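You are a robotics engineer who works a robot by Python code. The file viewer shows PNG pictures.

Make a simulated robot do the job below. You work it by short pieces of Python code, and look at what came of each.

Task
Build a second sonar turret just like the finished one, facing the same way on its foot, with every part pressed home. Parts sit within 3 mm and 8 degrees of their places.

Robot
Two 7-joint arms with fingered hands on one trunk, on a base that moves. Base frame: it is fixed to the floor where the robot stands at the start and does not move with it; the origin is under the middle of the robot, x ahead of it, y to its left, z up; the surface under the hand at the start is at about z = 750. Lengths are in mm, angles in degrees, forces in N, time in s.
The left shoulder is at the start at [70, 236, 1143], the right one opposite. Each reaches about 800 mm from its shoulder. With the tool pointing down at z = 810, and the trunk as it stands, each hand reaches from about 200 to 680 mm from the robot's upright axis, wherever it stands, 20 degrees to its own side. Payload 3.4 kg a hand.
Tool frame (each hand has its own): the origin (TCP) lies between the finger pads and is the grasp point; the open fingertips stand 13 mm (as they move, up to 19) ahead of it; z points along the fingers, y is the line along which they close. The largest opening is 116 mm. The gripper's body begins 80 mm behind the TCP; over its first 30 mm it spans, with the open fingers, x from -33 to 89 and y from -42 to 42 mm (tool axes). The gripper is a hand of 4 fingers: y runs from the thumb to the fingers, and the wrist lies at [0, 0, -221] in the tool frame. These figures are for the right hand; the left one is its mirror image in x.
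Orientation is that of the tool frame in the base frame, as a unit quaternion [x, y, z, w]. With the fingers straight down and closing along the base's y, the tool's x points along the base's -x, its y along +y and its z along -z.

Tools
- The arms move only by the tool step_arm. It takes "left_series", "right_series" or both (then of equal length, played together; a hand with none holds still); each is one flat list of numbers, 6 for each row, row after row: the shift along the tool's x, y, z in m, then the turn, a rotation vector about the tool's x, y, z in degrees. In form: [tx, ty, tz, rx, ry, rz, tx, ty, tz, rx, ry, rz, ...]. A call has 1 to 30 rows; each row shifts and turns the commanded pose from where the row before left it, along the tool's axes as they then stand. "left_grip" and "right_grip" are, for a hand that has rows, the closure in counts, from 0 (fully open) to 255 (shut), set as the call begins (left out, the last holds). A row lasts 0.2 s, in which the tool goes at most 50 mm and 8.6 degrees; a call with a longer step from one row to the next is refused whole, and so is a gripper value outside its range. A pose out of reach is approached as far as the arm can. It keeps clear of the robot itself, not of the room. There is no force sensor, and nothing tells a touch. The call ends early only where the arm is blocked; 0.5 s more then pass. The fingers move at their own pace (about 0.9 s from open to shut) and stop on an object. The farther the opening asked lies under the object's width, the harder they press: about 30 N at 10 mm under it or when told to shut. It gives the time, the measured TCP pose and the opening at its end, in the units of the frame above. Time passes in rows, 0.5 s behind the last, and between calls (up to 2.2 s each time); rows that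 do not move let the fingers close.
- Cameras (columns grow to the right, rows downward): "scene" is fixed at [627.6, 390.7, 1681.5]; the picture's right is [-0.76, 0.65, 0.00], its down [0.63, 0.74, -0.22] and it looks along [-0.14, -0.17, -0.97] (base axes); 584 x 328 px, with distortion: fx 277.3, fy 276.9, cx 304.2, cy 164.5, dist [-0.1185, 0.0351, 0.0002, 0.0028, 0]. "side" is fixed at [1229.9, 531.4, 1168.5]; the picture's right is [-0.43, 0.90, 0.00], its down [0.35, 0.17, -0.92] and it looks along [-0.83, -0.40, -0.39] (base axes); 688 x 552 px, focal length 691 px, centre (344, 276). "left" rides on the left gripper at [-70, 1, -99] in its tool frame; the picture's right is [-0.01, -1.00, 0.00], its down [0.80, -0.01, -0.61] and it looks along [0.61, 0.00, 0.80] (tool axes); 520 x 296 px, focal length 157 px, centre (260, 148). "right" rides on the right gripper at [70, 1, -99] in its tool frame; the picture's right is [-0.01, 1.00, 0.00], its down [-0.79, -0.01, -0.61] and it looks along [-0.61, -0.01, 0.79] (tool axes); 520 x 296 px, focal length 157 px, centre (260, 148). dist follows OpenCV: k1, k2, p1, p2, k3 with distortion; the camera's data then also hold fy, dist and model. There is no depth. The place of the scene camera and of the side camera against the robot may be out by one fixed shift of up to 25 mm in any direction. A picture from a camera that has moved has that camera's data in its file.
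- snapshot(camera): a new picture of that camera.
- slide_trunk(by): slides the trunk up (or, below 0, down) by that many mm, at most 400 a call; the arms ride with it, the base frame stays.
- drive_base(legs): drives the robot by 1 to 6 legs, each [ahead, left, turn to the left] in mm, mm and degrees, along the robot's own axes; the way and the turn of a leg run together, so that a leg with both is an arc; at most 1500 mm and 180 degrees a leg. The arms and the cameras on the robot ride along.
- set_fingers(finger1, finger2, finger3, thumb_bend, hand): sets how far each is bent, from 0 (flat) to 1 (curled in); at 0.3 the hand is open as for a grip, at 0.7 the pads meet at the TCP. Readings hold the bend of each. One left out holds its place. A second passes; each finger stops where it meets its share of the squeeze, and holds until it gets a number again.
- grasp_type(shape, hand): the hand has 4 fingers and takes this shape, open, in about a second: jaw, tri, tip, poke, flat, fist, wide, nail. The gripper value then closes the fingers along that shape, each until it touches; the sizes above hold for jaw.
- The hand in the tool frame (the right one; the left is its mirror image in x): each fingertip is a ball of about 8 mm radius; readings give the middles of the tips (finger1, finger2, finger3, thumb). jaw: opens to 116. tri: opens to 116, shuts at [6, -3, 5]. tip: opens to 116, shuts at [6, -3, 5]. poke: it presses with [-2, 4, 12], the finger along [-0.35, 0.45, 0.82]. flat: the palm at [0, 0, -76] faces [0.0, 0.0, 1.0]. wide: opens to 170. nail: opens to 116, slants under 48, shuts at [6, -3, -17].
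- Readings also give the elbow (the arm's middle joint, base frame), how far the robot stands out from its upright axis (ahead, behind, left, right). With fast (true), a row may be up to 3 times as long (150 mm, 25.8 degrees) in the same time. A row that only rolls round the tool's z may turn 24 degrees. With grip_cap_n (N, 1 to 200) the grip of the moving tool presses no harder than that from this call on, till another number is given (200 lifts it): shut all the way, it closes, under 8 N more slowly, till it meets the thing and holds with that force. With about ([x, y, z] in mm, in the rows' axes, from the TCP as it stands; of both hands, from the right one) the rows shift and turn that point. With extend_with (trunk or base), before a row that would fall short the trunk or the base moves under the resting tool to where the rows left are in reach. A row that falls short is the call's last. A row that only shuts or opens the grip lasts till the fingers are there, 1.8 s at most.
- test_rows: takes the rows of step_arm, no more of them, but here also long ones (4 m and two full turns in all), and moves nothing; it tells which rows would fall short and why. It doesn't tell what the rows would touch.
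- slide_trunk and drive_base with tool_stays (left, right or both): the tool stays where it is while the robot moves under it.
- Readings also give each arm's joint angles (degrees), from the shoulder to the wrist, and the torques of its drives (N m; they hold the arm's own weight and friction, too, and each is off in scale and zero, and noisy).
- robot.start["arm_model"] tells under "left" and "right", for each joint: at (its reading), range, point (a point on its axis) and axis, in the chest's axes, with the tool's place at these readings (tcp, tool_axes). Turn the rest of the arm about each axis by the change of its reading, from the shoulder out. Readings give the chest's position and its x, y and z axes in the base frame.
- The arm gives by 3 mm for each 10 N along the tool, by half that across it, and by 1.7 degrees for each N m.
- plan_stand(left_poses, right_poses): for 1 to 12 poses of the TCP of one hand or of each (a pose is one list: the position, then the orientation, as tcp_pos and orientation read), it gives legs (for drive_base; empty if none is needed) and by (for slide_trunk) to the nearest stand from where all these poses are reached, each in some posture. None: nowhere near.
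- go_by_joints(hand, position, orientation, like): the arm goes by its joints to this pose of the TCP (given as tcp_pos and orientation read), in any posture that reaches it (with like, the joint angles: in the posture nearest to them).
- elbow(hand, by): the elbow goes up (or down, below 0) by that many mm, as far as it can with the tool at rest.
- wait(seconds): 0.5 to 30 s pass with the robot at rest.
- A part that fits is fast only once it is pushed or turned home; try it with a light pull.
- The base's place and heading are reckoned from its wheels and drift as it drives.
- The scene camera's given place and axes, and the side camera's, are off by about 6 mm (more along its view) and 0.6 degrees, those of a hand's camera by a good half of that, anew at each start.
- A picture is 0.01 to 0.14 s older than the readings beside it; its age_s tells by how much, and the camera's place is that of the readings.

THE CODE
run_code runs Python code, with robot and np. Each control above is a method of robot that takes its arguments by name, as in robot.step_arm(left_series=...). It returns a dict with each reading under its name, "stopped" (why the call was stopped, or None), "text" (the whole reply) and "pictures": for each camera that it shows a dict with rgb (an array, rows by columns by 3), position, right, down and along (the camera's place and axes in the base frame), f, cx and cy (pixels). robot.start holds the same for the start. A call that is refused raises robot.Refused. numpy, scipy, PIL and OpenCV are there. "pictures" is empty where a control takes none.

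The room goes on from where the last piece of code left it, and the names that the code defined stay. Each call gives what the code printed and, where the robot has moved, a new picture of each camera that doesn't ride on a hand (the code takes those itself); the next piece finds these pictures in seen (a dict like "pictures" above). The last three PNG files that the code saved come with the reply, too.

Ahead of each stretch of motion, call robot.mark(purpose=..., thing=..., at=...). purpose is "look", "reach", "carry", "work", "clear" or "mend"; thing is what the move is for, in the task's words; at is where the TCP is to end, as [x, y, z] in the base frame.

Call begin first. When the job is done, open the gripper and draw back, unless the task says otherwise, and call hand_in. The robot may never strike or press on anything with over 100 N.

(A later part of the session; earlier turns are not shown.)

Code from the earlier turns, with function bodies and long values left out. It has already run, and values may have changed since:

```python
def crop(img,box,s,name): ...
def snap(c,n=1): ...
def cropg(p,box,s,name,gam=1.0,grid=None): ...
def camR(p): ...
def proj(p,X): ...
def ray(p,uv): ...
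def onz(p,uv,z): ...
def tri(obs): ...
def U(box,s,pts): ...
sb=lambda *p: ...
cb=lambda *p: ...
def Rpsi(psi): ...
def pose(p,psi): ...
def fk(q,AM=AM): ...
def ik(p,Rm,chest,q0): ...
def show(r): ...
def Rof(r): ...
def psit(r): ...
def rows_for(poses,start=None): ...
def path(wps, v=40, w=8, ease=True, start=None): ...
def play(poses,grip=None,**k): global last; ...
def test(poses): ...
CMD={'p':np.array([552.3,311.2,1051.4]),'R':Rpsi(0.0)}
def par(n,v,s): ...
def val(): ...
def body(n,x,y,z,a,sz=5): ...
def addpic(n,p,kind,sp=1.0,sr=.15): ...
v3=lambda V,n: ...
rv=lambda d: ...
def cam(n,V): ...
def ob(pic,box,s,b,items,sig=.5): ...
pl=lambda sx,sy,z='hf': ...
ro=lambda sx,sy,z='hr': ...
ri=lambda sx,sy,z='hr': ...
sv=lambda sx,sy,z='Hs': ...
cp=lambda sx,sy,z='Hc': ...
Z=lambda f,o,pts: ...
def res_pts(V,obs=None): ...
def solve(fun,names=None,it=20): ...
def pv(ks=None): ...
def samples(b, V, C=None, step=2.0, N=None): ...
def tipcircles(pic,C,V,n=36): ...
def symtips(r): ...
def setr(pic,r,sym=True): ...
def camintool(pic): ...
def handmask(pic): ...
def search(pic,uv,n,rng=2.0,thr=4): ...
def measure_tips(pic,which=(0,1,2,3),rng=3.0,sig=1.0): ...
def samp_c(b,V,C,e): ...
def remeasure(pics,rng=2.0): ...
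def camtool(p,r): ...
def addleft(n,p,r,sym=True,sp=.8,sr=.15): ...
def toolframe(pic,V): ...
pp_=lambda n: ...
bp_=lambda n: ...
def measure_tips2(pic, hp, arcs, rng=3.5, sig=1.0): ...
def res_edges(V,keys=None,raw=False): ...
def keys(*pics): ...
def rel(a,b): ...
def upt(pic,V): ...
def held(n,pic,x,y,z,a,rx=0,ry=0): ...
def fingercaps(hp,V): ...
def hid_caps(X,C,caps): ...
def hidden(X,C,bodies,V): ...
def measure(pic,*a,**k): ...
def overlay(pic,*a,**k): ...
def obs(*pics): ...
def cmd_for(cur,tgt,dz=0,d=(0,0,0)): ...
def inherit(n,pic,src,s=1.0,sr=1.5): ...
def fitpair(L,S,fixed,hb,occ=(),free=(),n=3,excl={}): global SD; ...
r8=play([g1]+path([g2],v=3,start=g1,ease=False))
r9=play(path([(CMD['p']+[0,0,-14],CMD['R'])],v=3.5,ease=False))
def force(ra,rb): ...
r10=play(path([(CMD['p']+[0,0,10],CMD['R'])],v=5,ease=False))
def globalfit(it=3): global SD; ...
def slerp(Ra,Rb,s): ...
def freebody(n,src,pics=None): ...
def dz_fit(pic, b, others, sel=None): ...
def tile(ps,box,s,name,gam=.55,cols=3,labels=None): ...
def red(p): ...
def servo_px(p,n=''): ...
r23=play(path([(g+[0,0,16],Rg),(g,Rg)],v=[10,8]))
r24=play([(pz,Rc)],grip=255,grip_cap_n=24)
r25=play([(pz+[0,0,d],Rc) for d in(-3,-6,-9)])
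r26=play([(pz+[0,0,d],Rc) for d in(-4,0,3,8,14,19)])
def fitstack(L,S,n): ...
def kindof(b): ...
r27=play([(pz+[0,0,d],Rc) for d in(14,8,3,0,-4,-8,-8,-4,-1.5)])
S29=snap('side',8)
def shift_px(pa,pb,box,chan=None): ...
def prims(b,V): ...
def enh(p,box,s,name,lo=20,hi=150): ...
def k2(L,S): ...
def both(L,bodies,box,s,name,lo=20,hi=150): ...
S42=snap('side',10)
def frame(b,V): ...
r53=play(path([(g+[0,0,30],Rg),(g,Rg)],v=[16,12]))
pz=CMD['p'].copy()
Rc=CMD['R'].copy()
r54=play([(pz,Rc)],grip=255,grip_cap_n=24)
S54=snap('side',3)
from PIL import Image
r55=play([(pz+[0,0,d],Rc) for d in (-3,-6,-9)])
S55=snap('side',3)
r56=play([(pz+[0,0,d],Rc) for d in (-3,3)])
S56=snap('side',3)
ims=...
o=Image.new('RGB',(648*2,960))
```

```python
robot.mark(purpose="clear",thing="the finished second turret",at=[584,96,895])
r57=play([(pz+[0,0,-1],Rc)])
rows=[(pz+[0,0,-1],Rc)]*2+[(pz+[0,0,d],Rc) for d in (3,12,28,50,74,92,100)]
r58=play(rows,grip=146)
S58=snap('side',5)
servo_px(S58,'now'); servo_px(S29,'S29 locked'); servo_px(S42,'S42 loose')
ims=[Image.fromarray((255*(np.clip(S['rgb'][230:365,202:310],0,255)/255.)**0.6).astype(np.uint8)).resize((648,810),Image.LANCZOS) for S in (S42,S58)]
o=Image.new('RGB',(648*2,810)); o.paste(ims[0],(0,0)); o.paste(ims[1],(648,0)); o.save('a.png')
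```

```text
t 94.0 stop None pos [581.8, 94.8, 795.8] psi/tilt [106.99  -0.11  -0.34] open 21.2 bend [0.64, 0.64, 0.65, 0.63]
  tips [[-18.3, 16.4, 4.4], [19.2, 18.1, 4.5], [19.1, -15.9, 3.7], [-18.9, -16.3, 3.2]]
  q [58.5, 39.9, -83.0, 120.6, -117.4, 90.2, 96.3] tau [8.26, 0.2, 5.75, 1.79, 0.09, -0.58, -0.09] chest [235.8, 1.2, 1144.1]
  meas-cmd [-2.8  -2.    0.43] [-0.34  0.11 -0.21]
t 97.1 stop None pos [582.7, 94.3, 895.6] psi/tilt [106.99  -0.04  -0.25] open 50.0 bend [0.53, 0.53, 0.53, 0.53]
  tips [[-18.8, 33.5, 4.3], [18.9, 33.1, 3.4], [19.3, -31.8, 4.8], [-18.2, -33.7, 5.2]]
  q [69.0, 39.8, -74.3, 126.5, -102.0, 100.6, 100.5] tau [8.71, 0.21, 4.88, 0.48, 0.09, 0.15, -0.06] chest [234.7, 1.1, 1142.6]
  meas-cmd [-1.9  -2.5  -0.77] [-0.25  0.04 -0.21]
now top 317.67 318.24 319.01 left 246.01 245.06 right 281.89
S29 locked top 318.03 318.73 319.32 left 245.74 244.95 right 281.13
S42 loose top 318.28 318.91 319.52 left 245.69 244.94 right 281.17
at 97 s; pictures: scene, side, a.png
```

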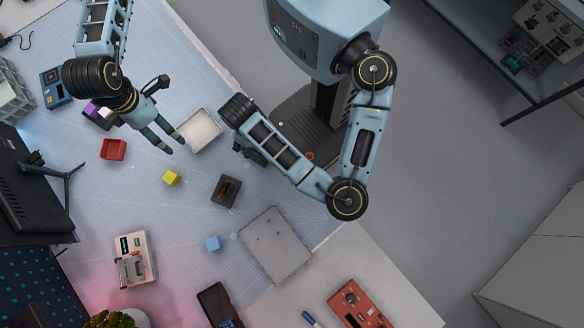

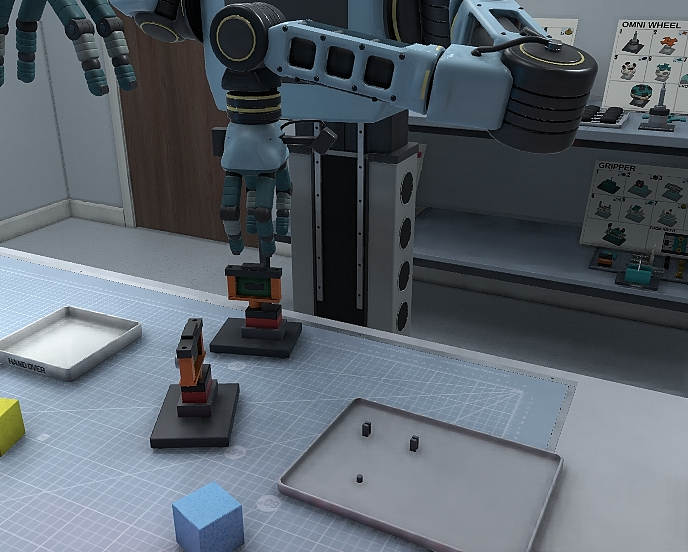

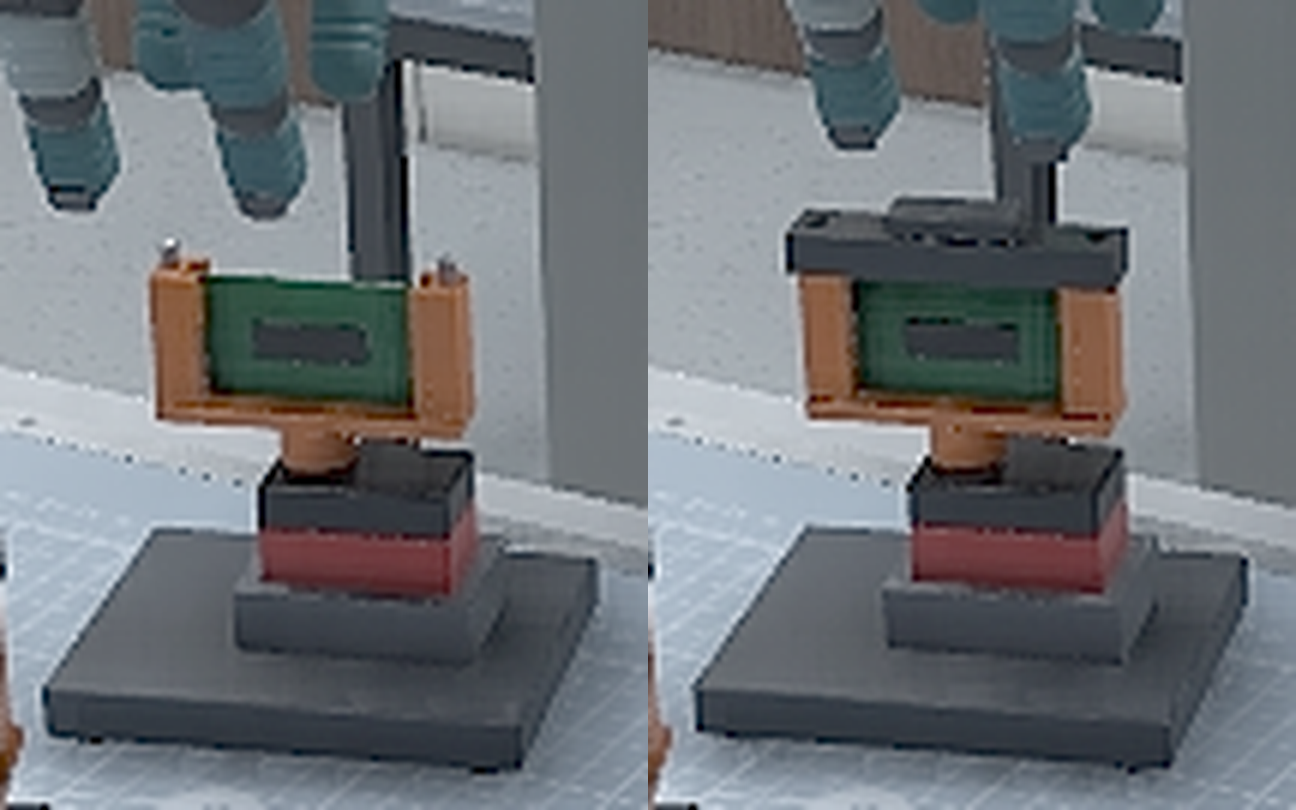

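```python
for lab,S in (('S29 locked',S29),('S42 loose',S42)):
    print(lab)
    for nm,box,ch in [('footL',(207,338,228,356),None),('footR',(280,338,304,360),None),('footfront',(215,344,292,360),None),('pocket',(238,329,288,342),None),('servo',(243,314,283,324),'red'),('servo all',(243,314,283,332),'red'),('bg',(290,295,330,325),None)]:
        print('  ',nm,shift_px(S,S58,box,ch))
addpic('S58',S58,'side')
overlay('S58',['N','Nsv','Nbr','Nbd','Ncp'],(205,250,305,362),10,'b.png')
```

```text
S29 locked
   footL [ 0.42 -0.38]
   footR [ 0.25 -0.29]
   footfront [ 0.23 -0.41]
   pocket [ 0.41 -0.33]
   servo [ 0.45 -0.4 ]
   servo all [ 0.33 -0.35]
   bg [ 0.02 -0.01]
S42 loose
   footL [ 0.4  -0.41]
   footR [ 0.28 -0.3 ]
   footfront [ 0.27 -0.42]
   pocket [ 0.43 -0.51]
   servo [ 0.43 -0.59]
   servo all [ 0.29 -0.48]
   bg [0.06 0.  ]
at 97 s; pictures: b.png
```

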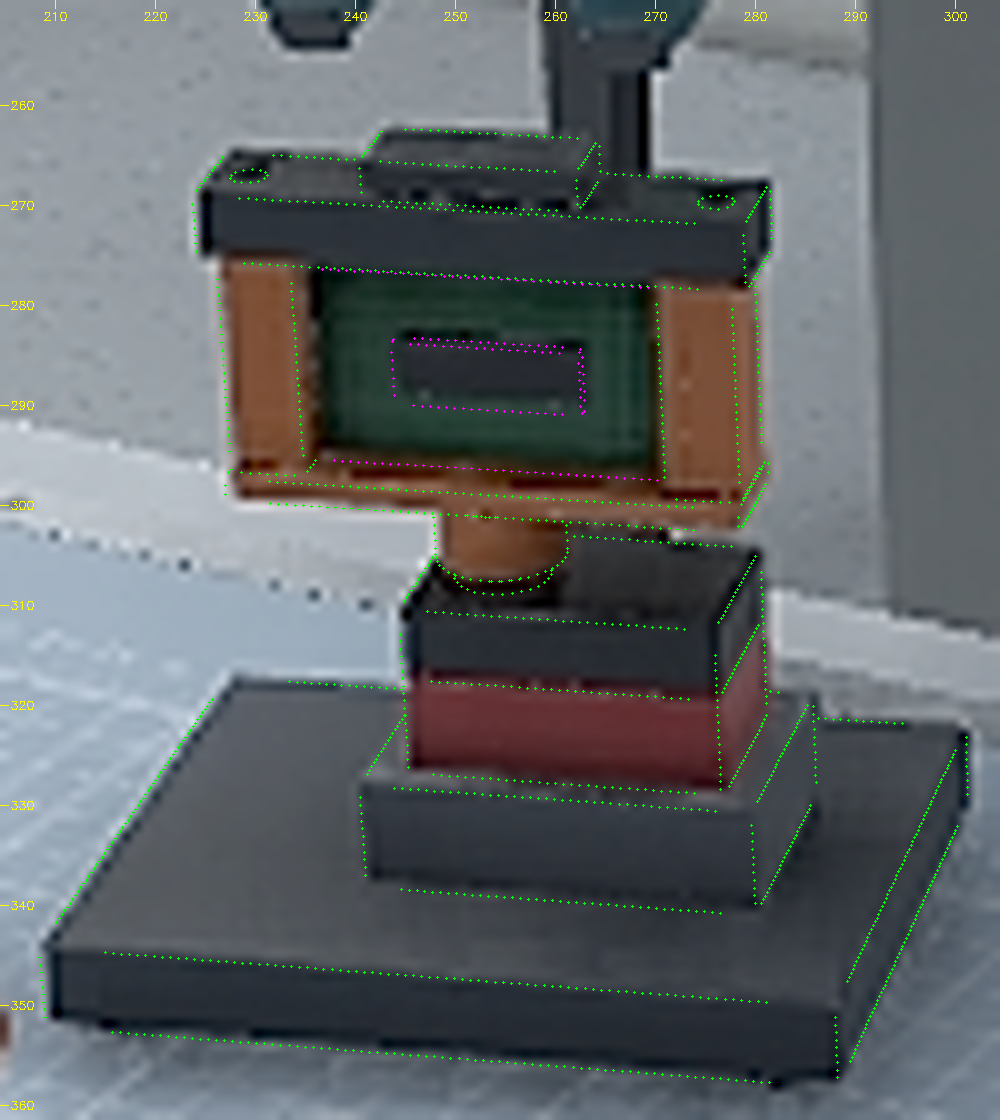

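```python
p0=CMD['p'].copy(); pe=np.array([560,270,1000.])
ps=[]
n=8
for i in range(1,n+1):
    s=i/n; s=s*s*(3-2*s)
    p=p0+(pe-p0)*np.array([s,s,1-(1-s)**1.6])
    ps.append((p,Rc))
print(np.round([np.linalg.norm(b[0]-a[0]) for a,b in zip([(p0,0)]+ps,ps)],1))
print(robot.test_rows(left_series=rows_for(ps))['text'][:400])
```

```text
[10.3 26.5 36.  39.  36.7 30.1 20.4  7.5]
every row is in reach
left fingertips at the last pose, as now bent (base frame): [[521.0, 277.0, 995.0], [533.0, 240.0, 995.0], [595.0, 259.0, 994.0], [585.0, 296.0, 994.0]]
at 97 s; pictures: scene, side
```

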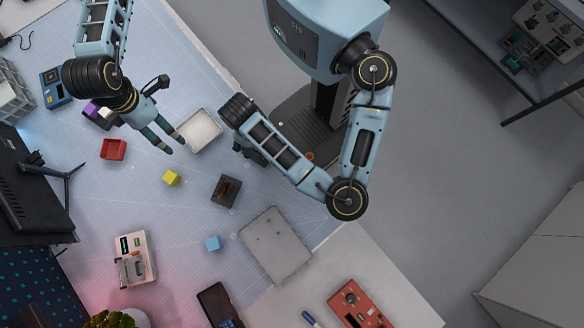

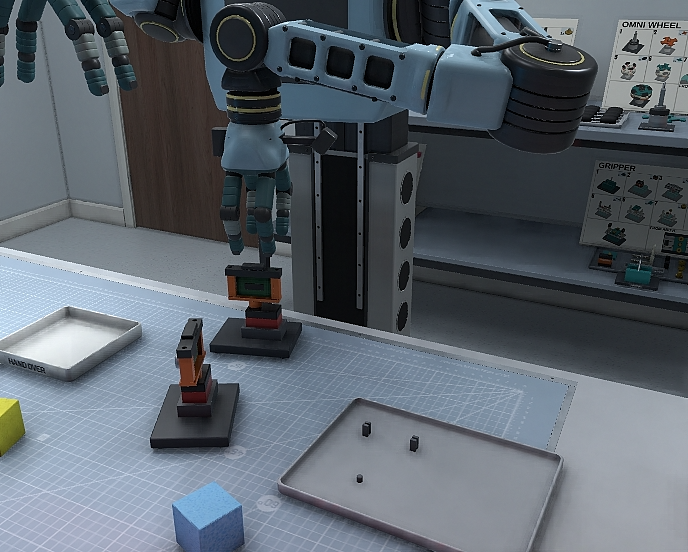

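```python
L58=snap('left',3)
pe=np.array([630,280,965.]); ps=[]; n=7
for i in range(1,n+1):
    s=i/n; s=s*s*(3-2*s)
    ps.append((p0+(pe-p0)*np.array([s,s,1-(1-s)**2]),Rc))
print(np.round([np.linalg.norm(b[0]-a[0]) for a,b in zip([(p0,0)]+ps,ps)],1))
t=robot.test_rows(left_series=rows_for(ps))['text']; print(t[:200])
assert 'every row is in reach' in t
robot.mark(purpose="clear",thing="the finished second turret",at=[630,280,965])
r59=play(ps,grip=0)
S59=snap('side',5); C59=snap('scene',5); L59=snap('left',3)
servo_px(S59,'now')
for nm,box,ch in [('foot',(215,344,292,360),None),('servo',(243,314,283,324),'red'),('head',(224,270,284,304),None)]:
    print(nm,shift_px(S58,S59,box,ch))
g=lambda a:Image.fromarray((255*(np.clip(a,0,255)/255.)**0.6).astype(np.uint8))
g(S59['rgb'][250:455,140:315]).resize((875,1025),Image.LANCZOS).save('a.png')
g(C59['rgb'][125:220,195:300]).resize((1050,950),Image.LANCZOS).save('b.png')
o=Image.new('RGB',(1040,1184)); o.paste(g(L58['rgb']).resize((1040,592),Image.LANCZOS),(0,0)); o.paste(g(L59['rgb']).resize((1040,592),Image.LANCZOS),(0,592)); o.save('c.png')
```

```text
[12.8 31.9 41.4 42.7 37.7 27.1 10.5]
every row is in reach
left fingertips at the last pose, as now bent (base frame): [[592.0, 287.0, 960.0], [603.0, 250.0, 960.0], [665.0, 269.0, 959.0], [655.0, 306.0, 959.0]]
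t 99.2 stop None pos [628.7, 278.2, 964.1] psi/tilt [106.99  -0.04  -0.25] open 115.7 bend [0.3, 0.3, 0.3, 0.29]
  tips [[-19.3, 66.6, 5.2], [19.0, 66.2, 3.9], [18.6, -66.1, 5.1], [-19.4, -65.5, 4.9]]
  q [71.2, 70.9, -60.6, 122.2, -88.8, 102.8, 67.0] tau [7.01, 1.83, 4.88, -0.05, -0.09, 0.13, -0.01] chest [233.8, 1.3, 1141.3]
  meas-cmd [-1.3 -1.8 -0.9] [-0.25  0.04 -0.21]
now top 317.68 318.18 318.94 left 246.02 245.09 right 281.86
foot [-0.21 -0.03]
servo [ 0.08 -0.02]
head [-0.02 -0.03]
at 99 s; pictures: scene, side, a.png, b.png, c.png
```

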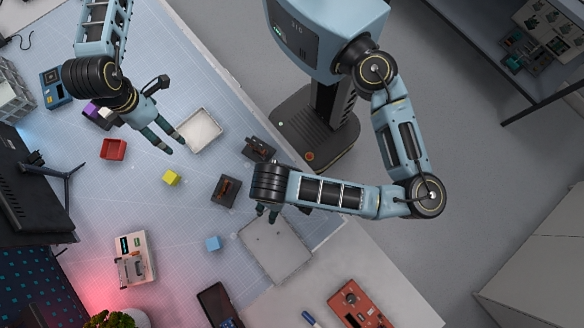

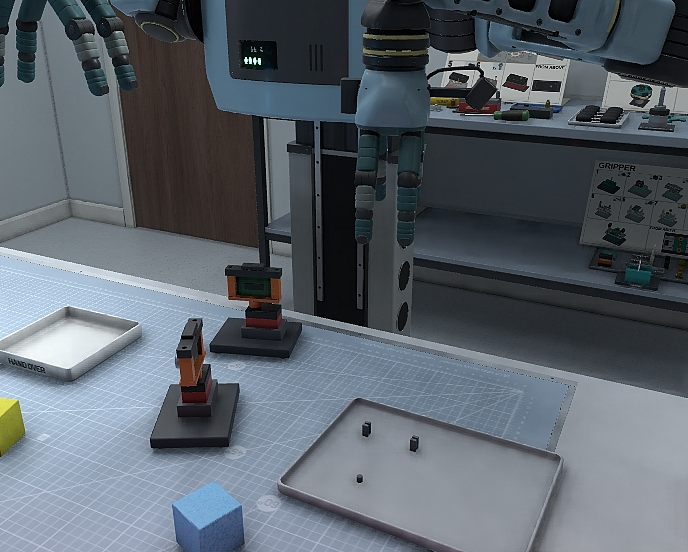

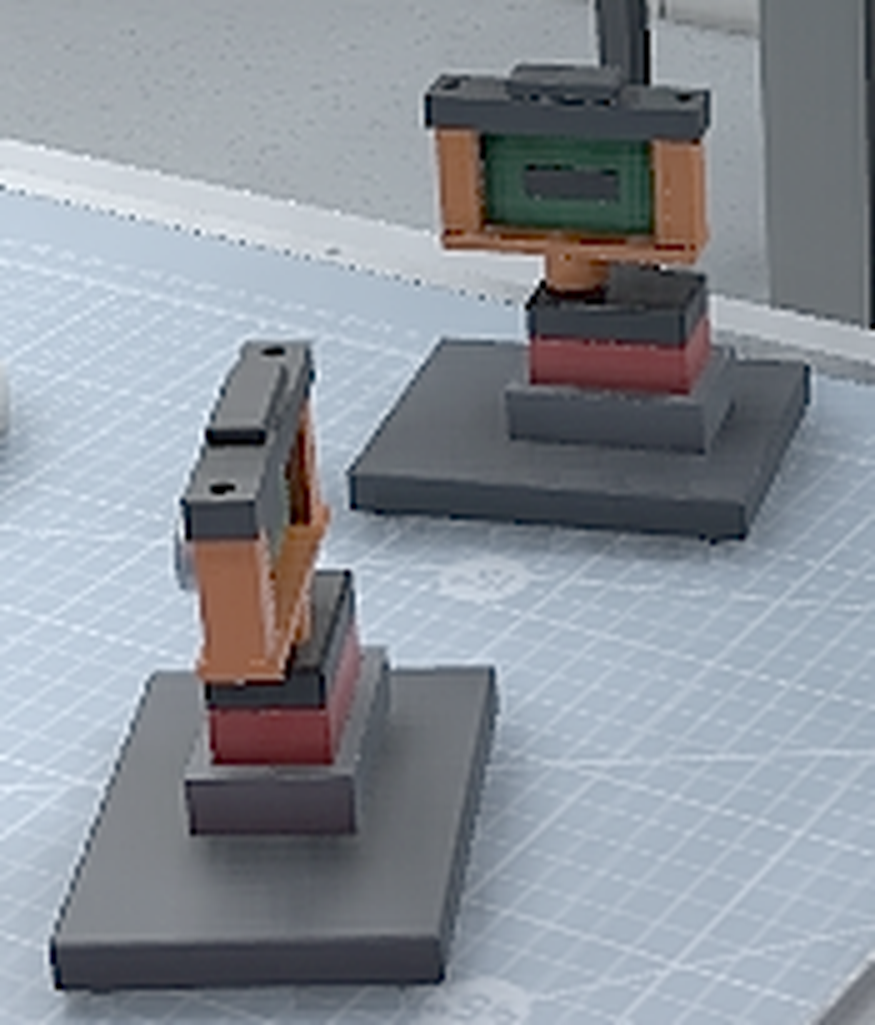

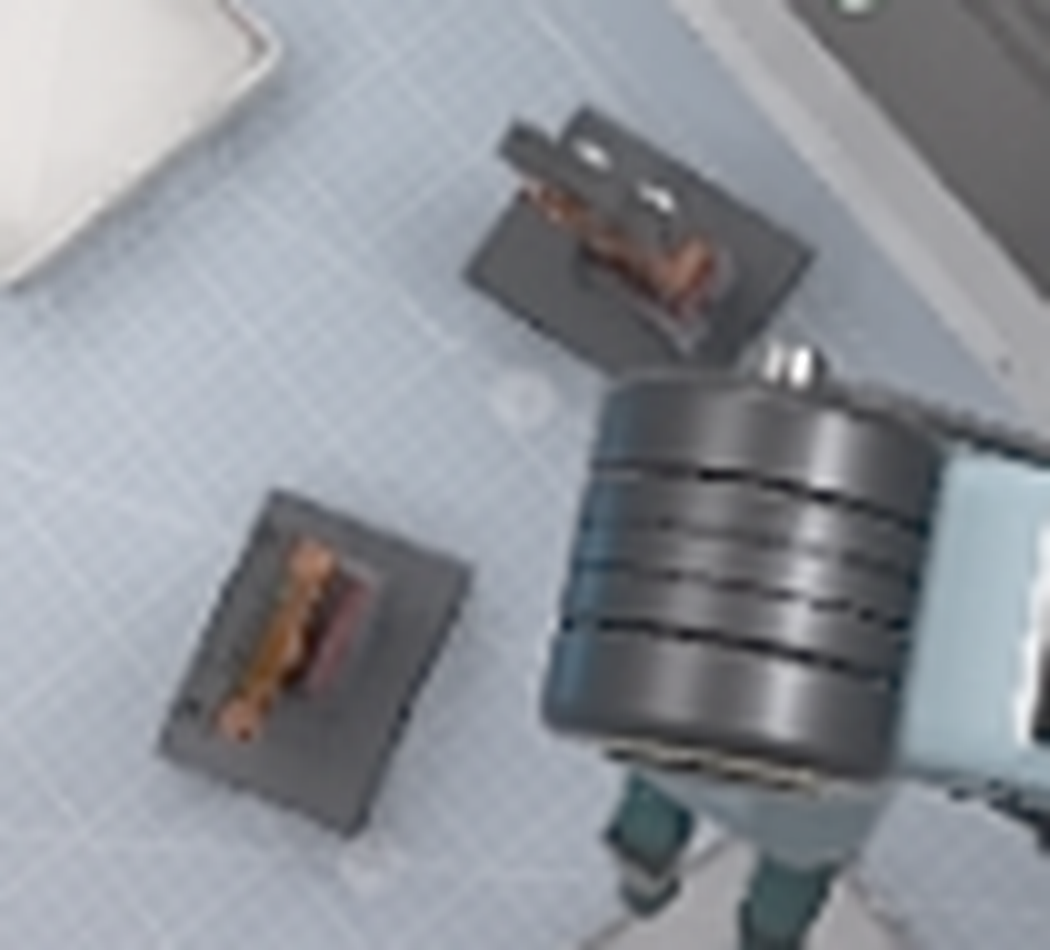

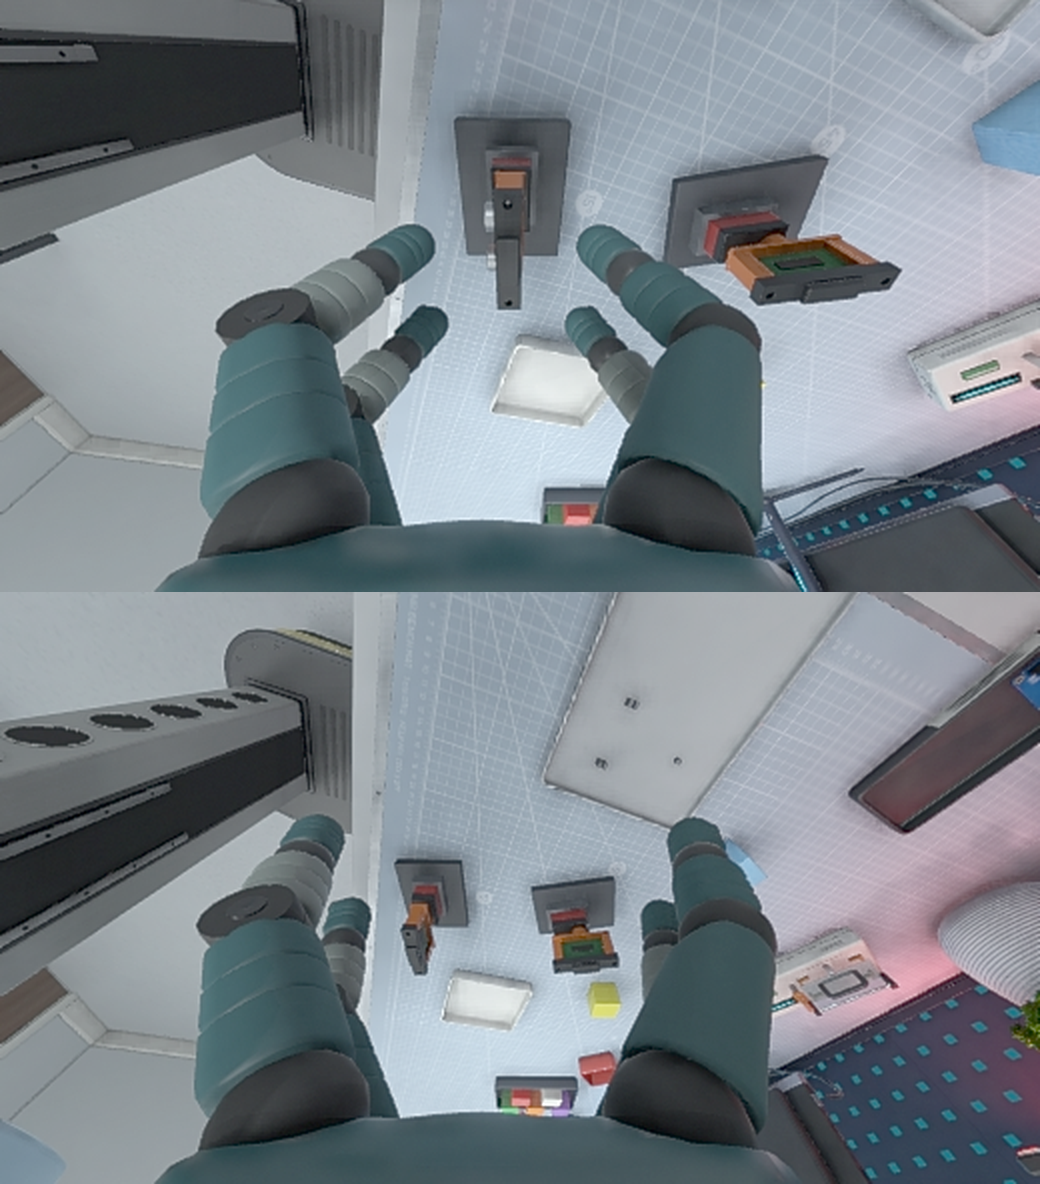

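Request:
hand_in()

```text
Handed in.
```

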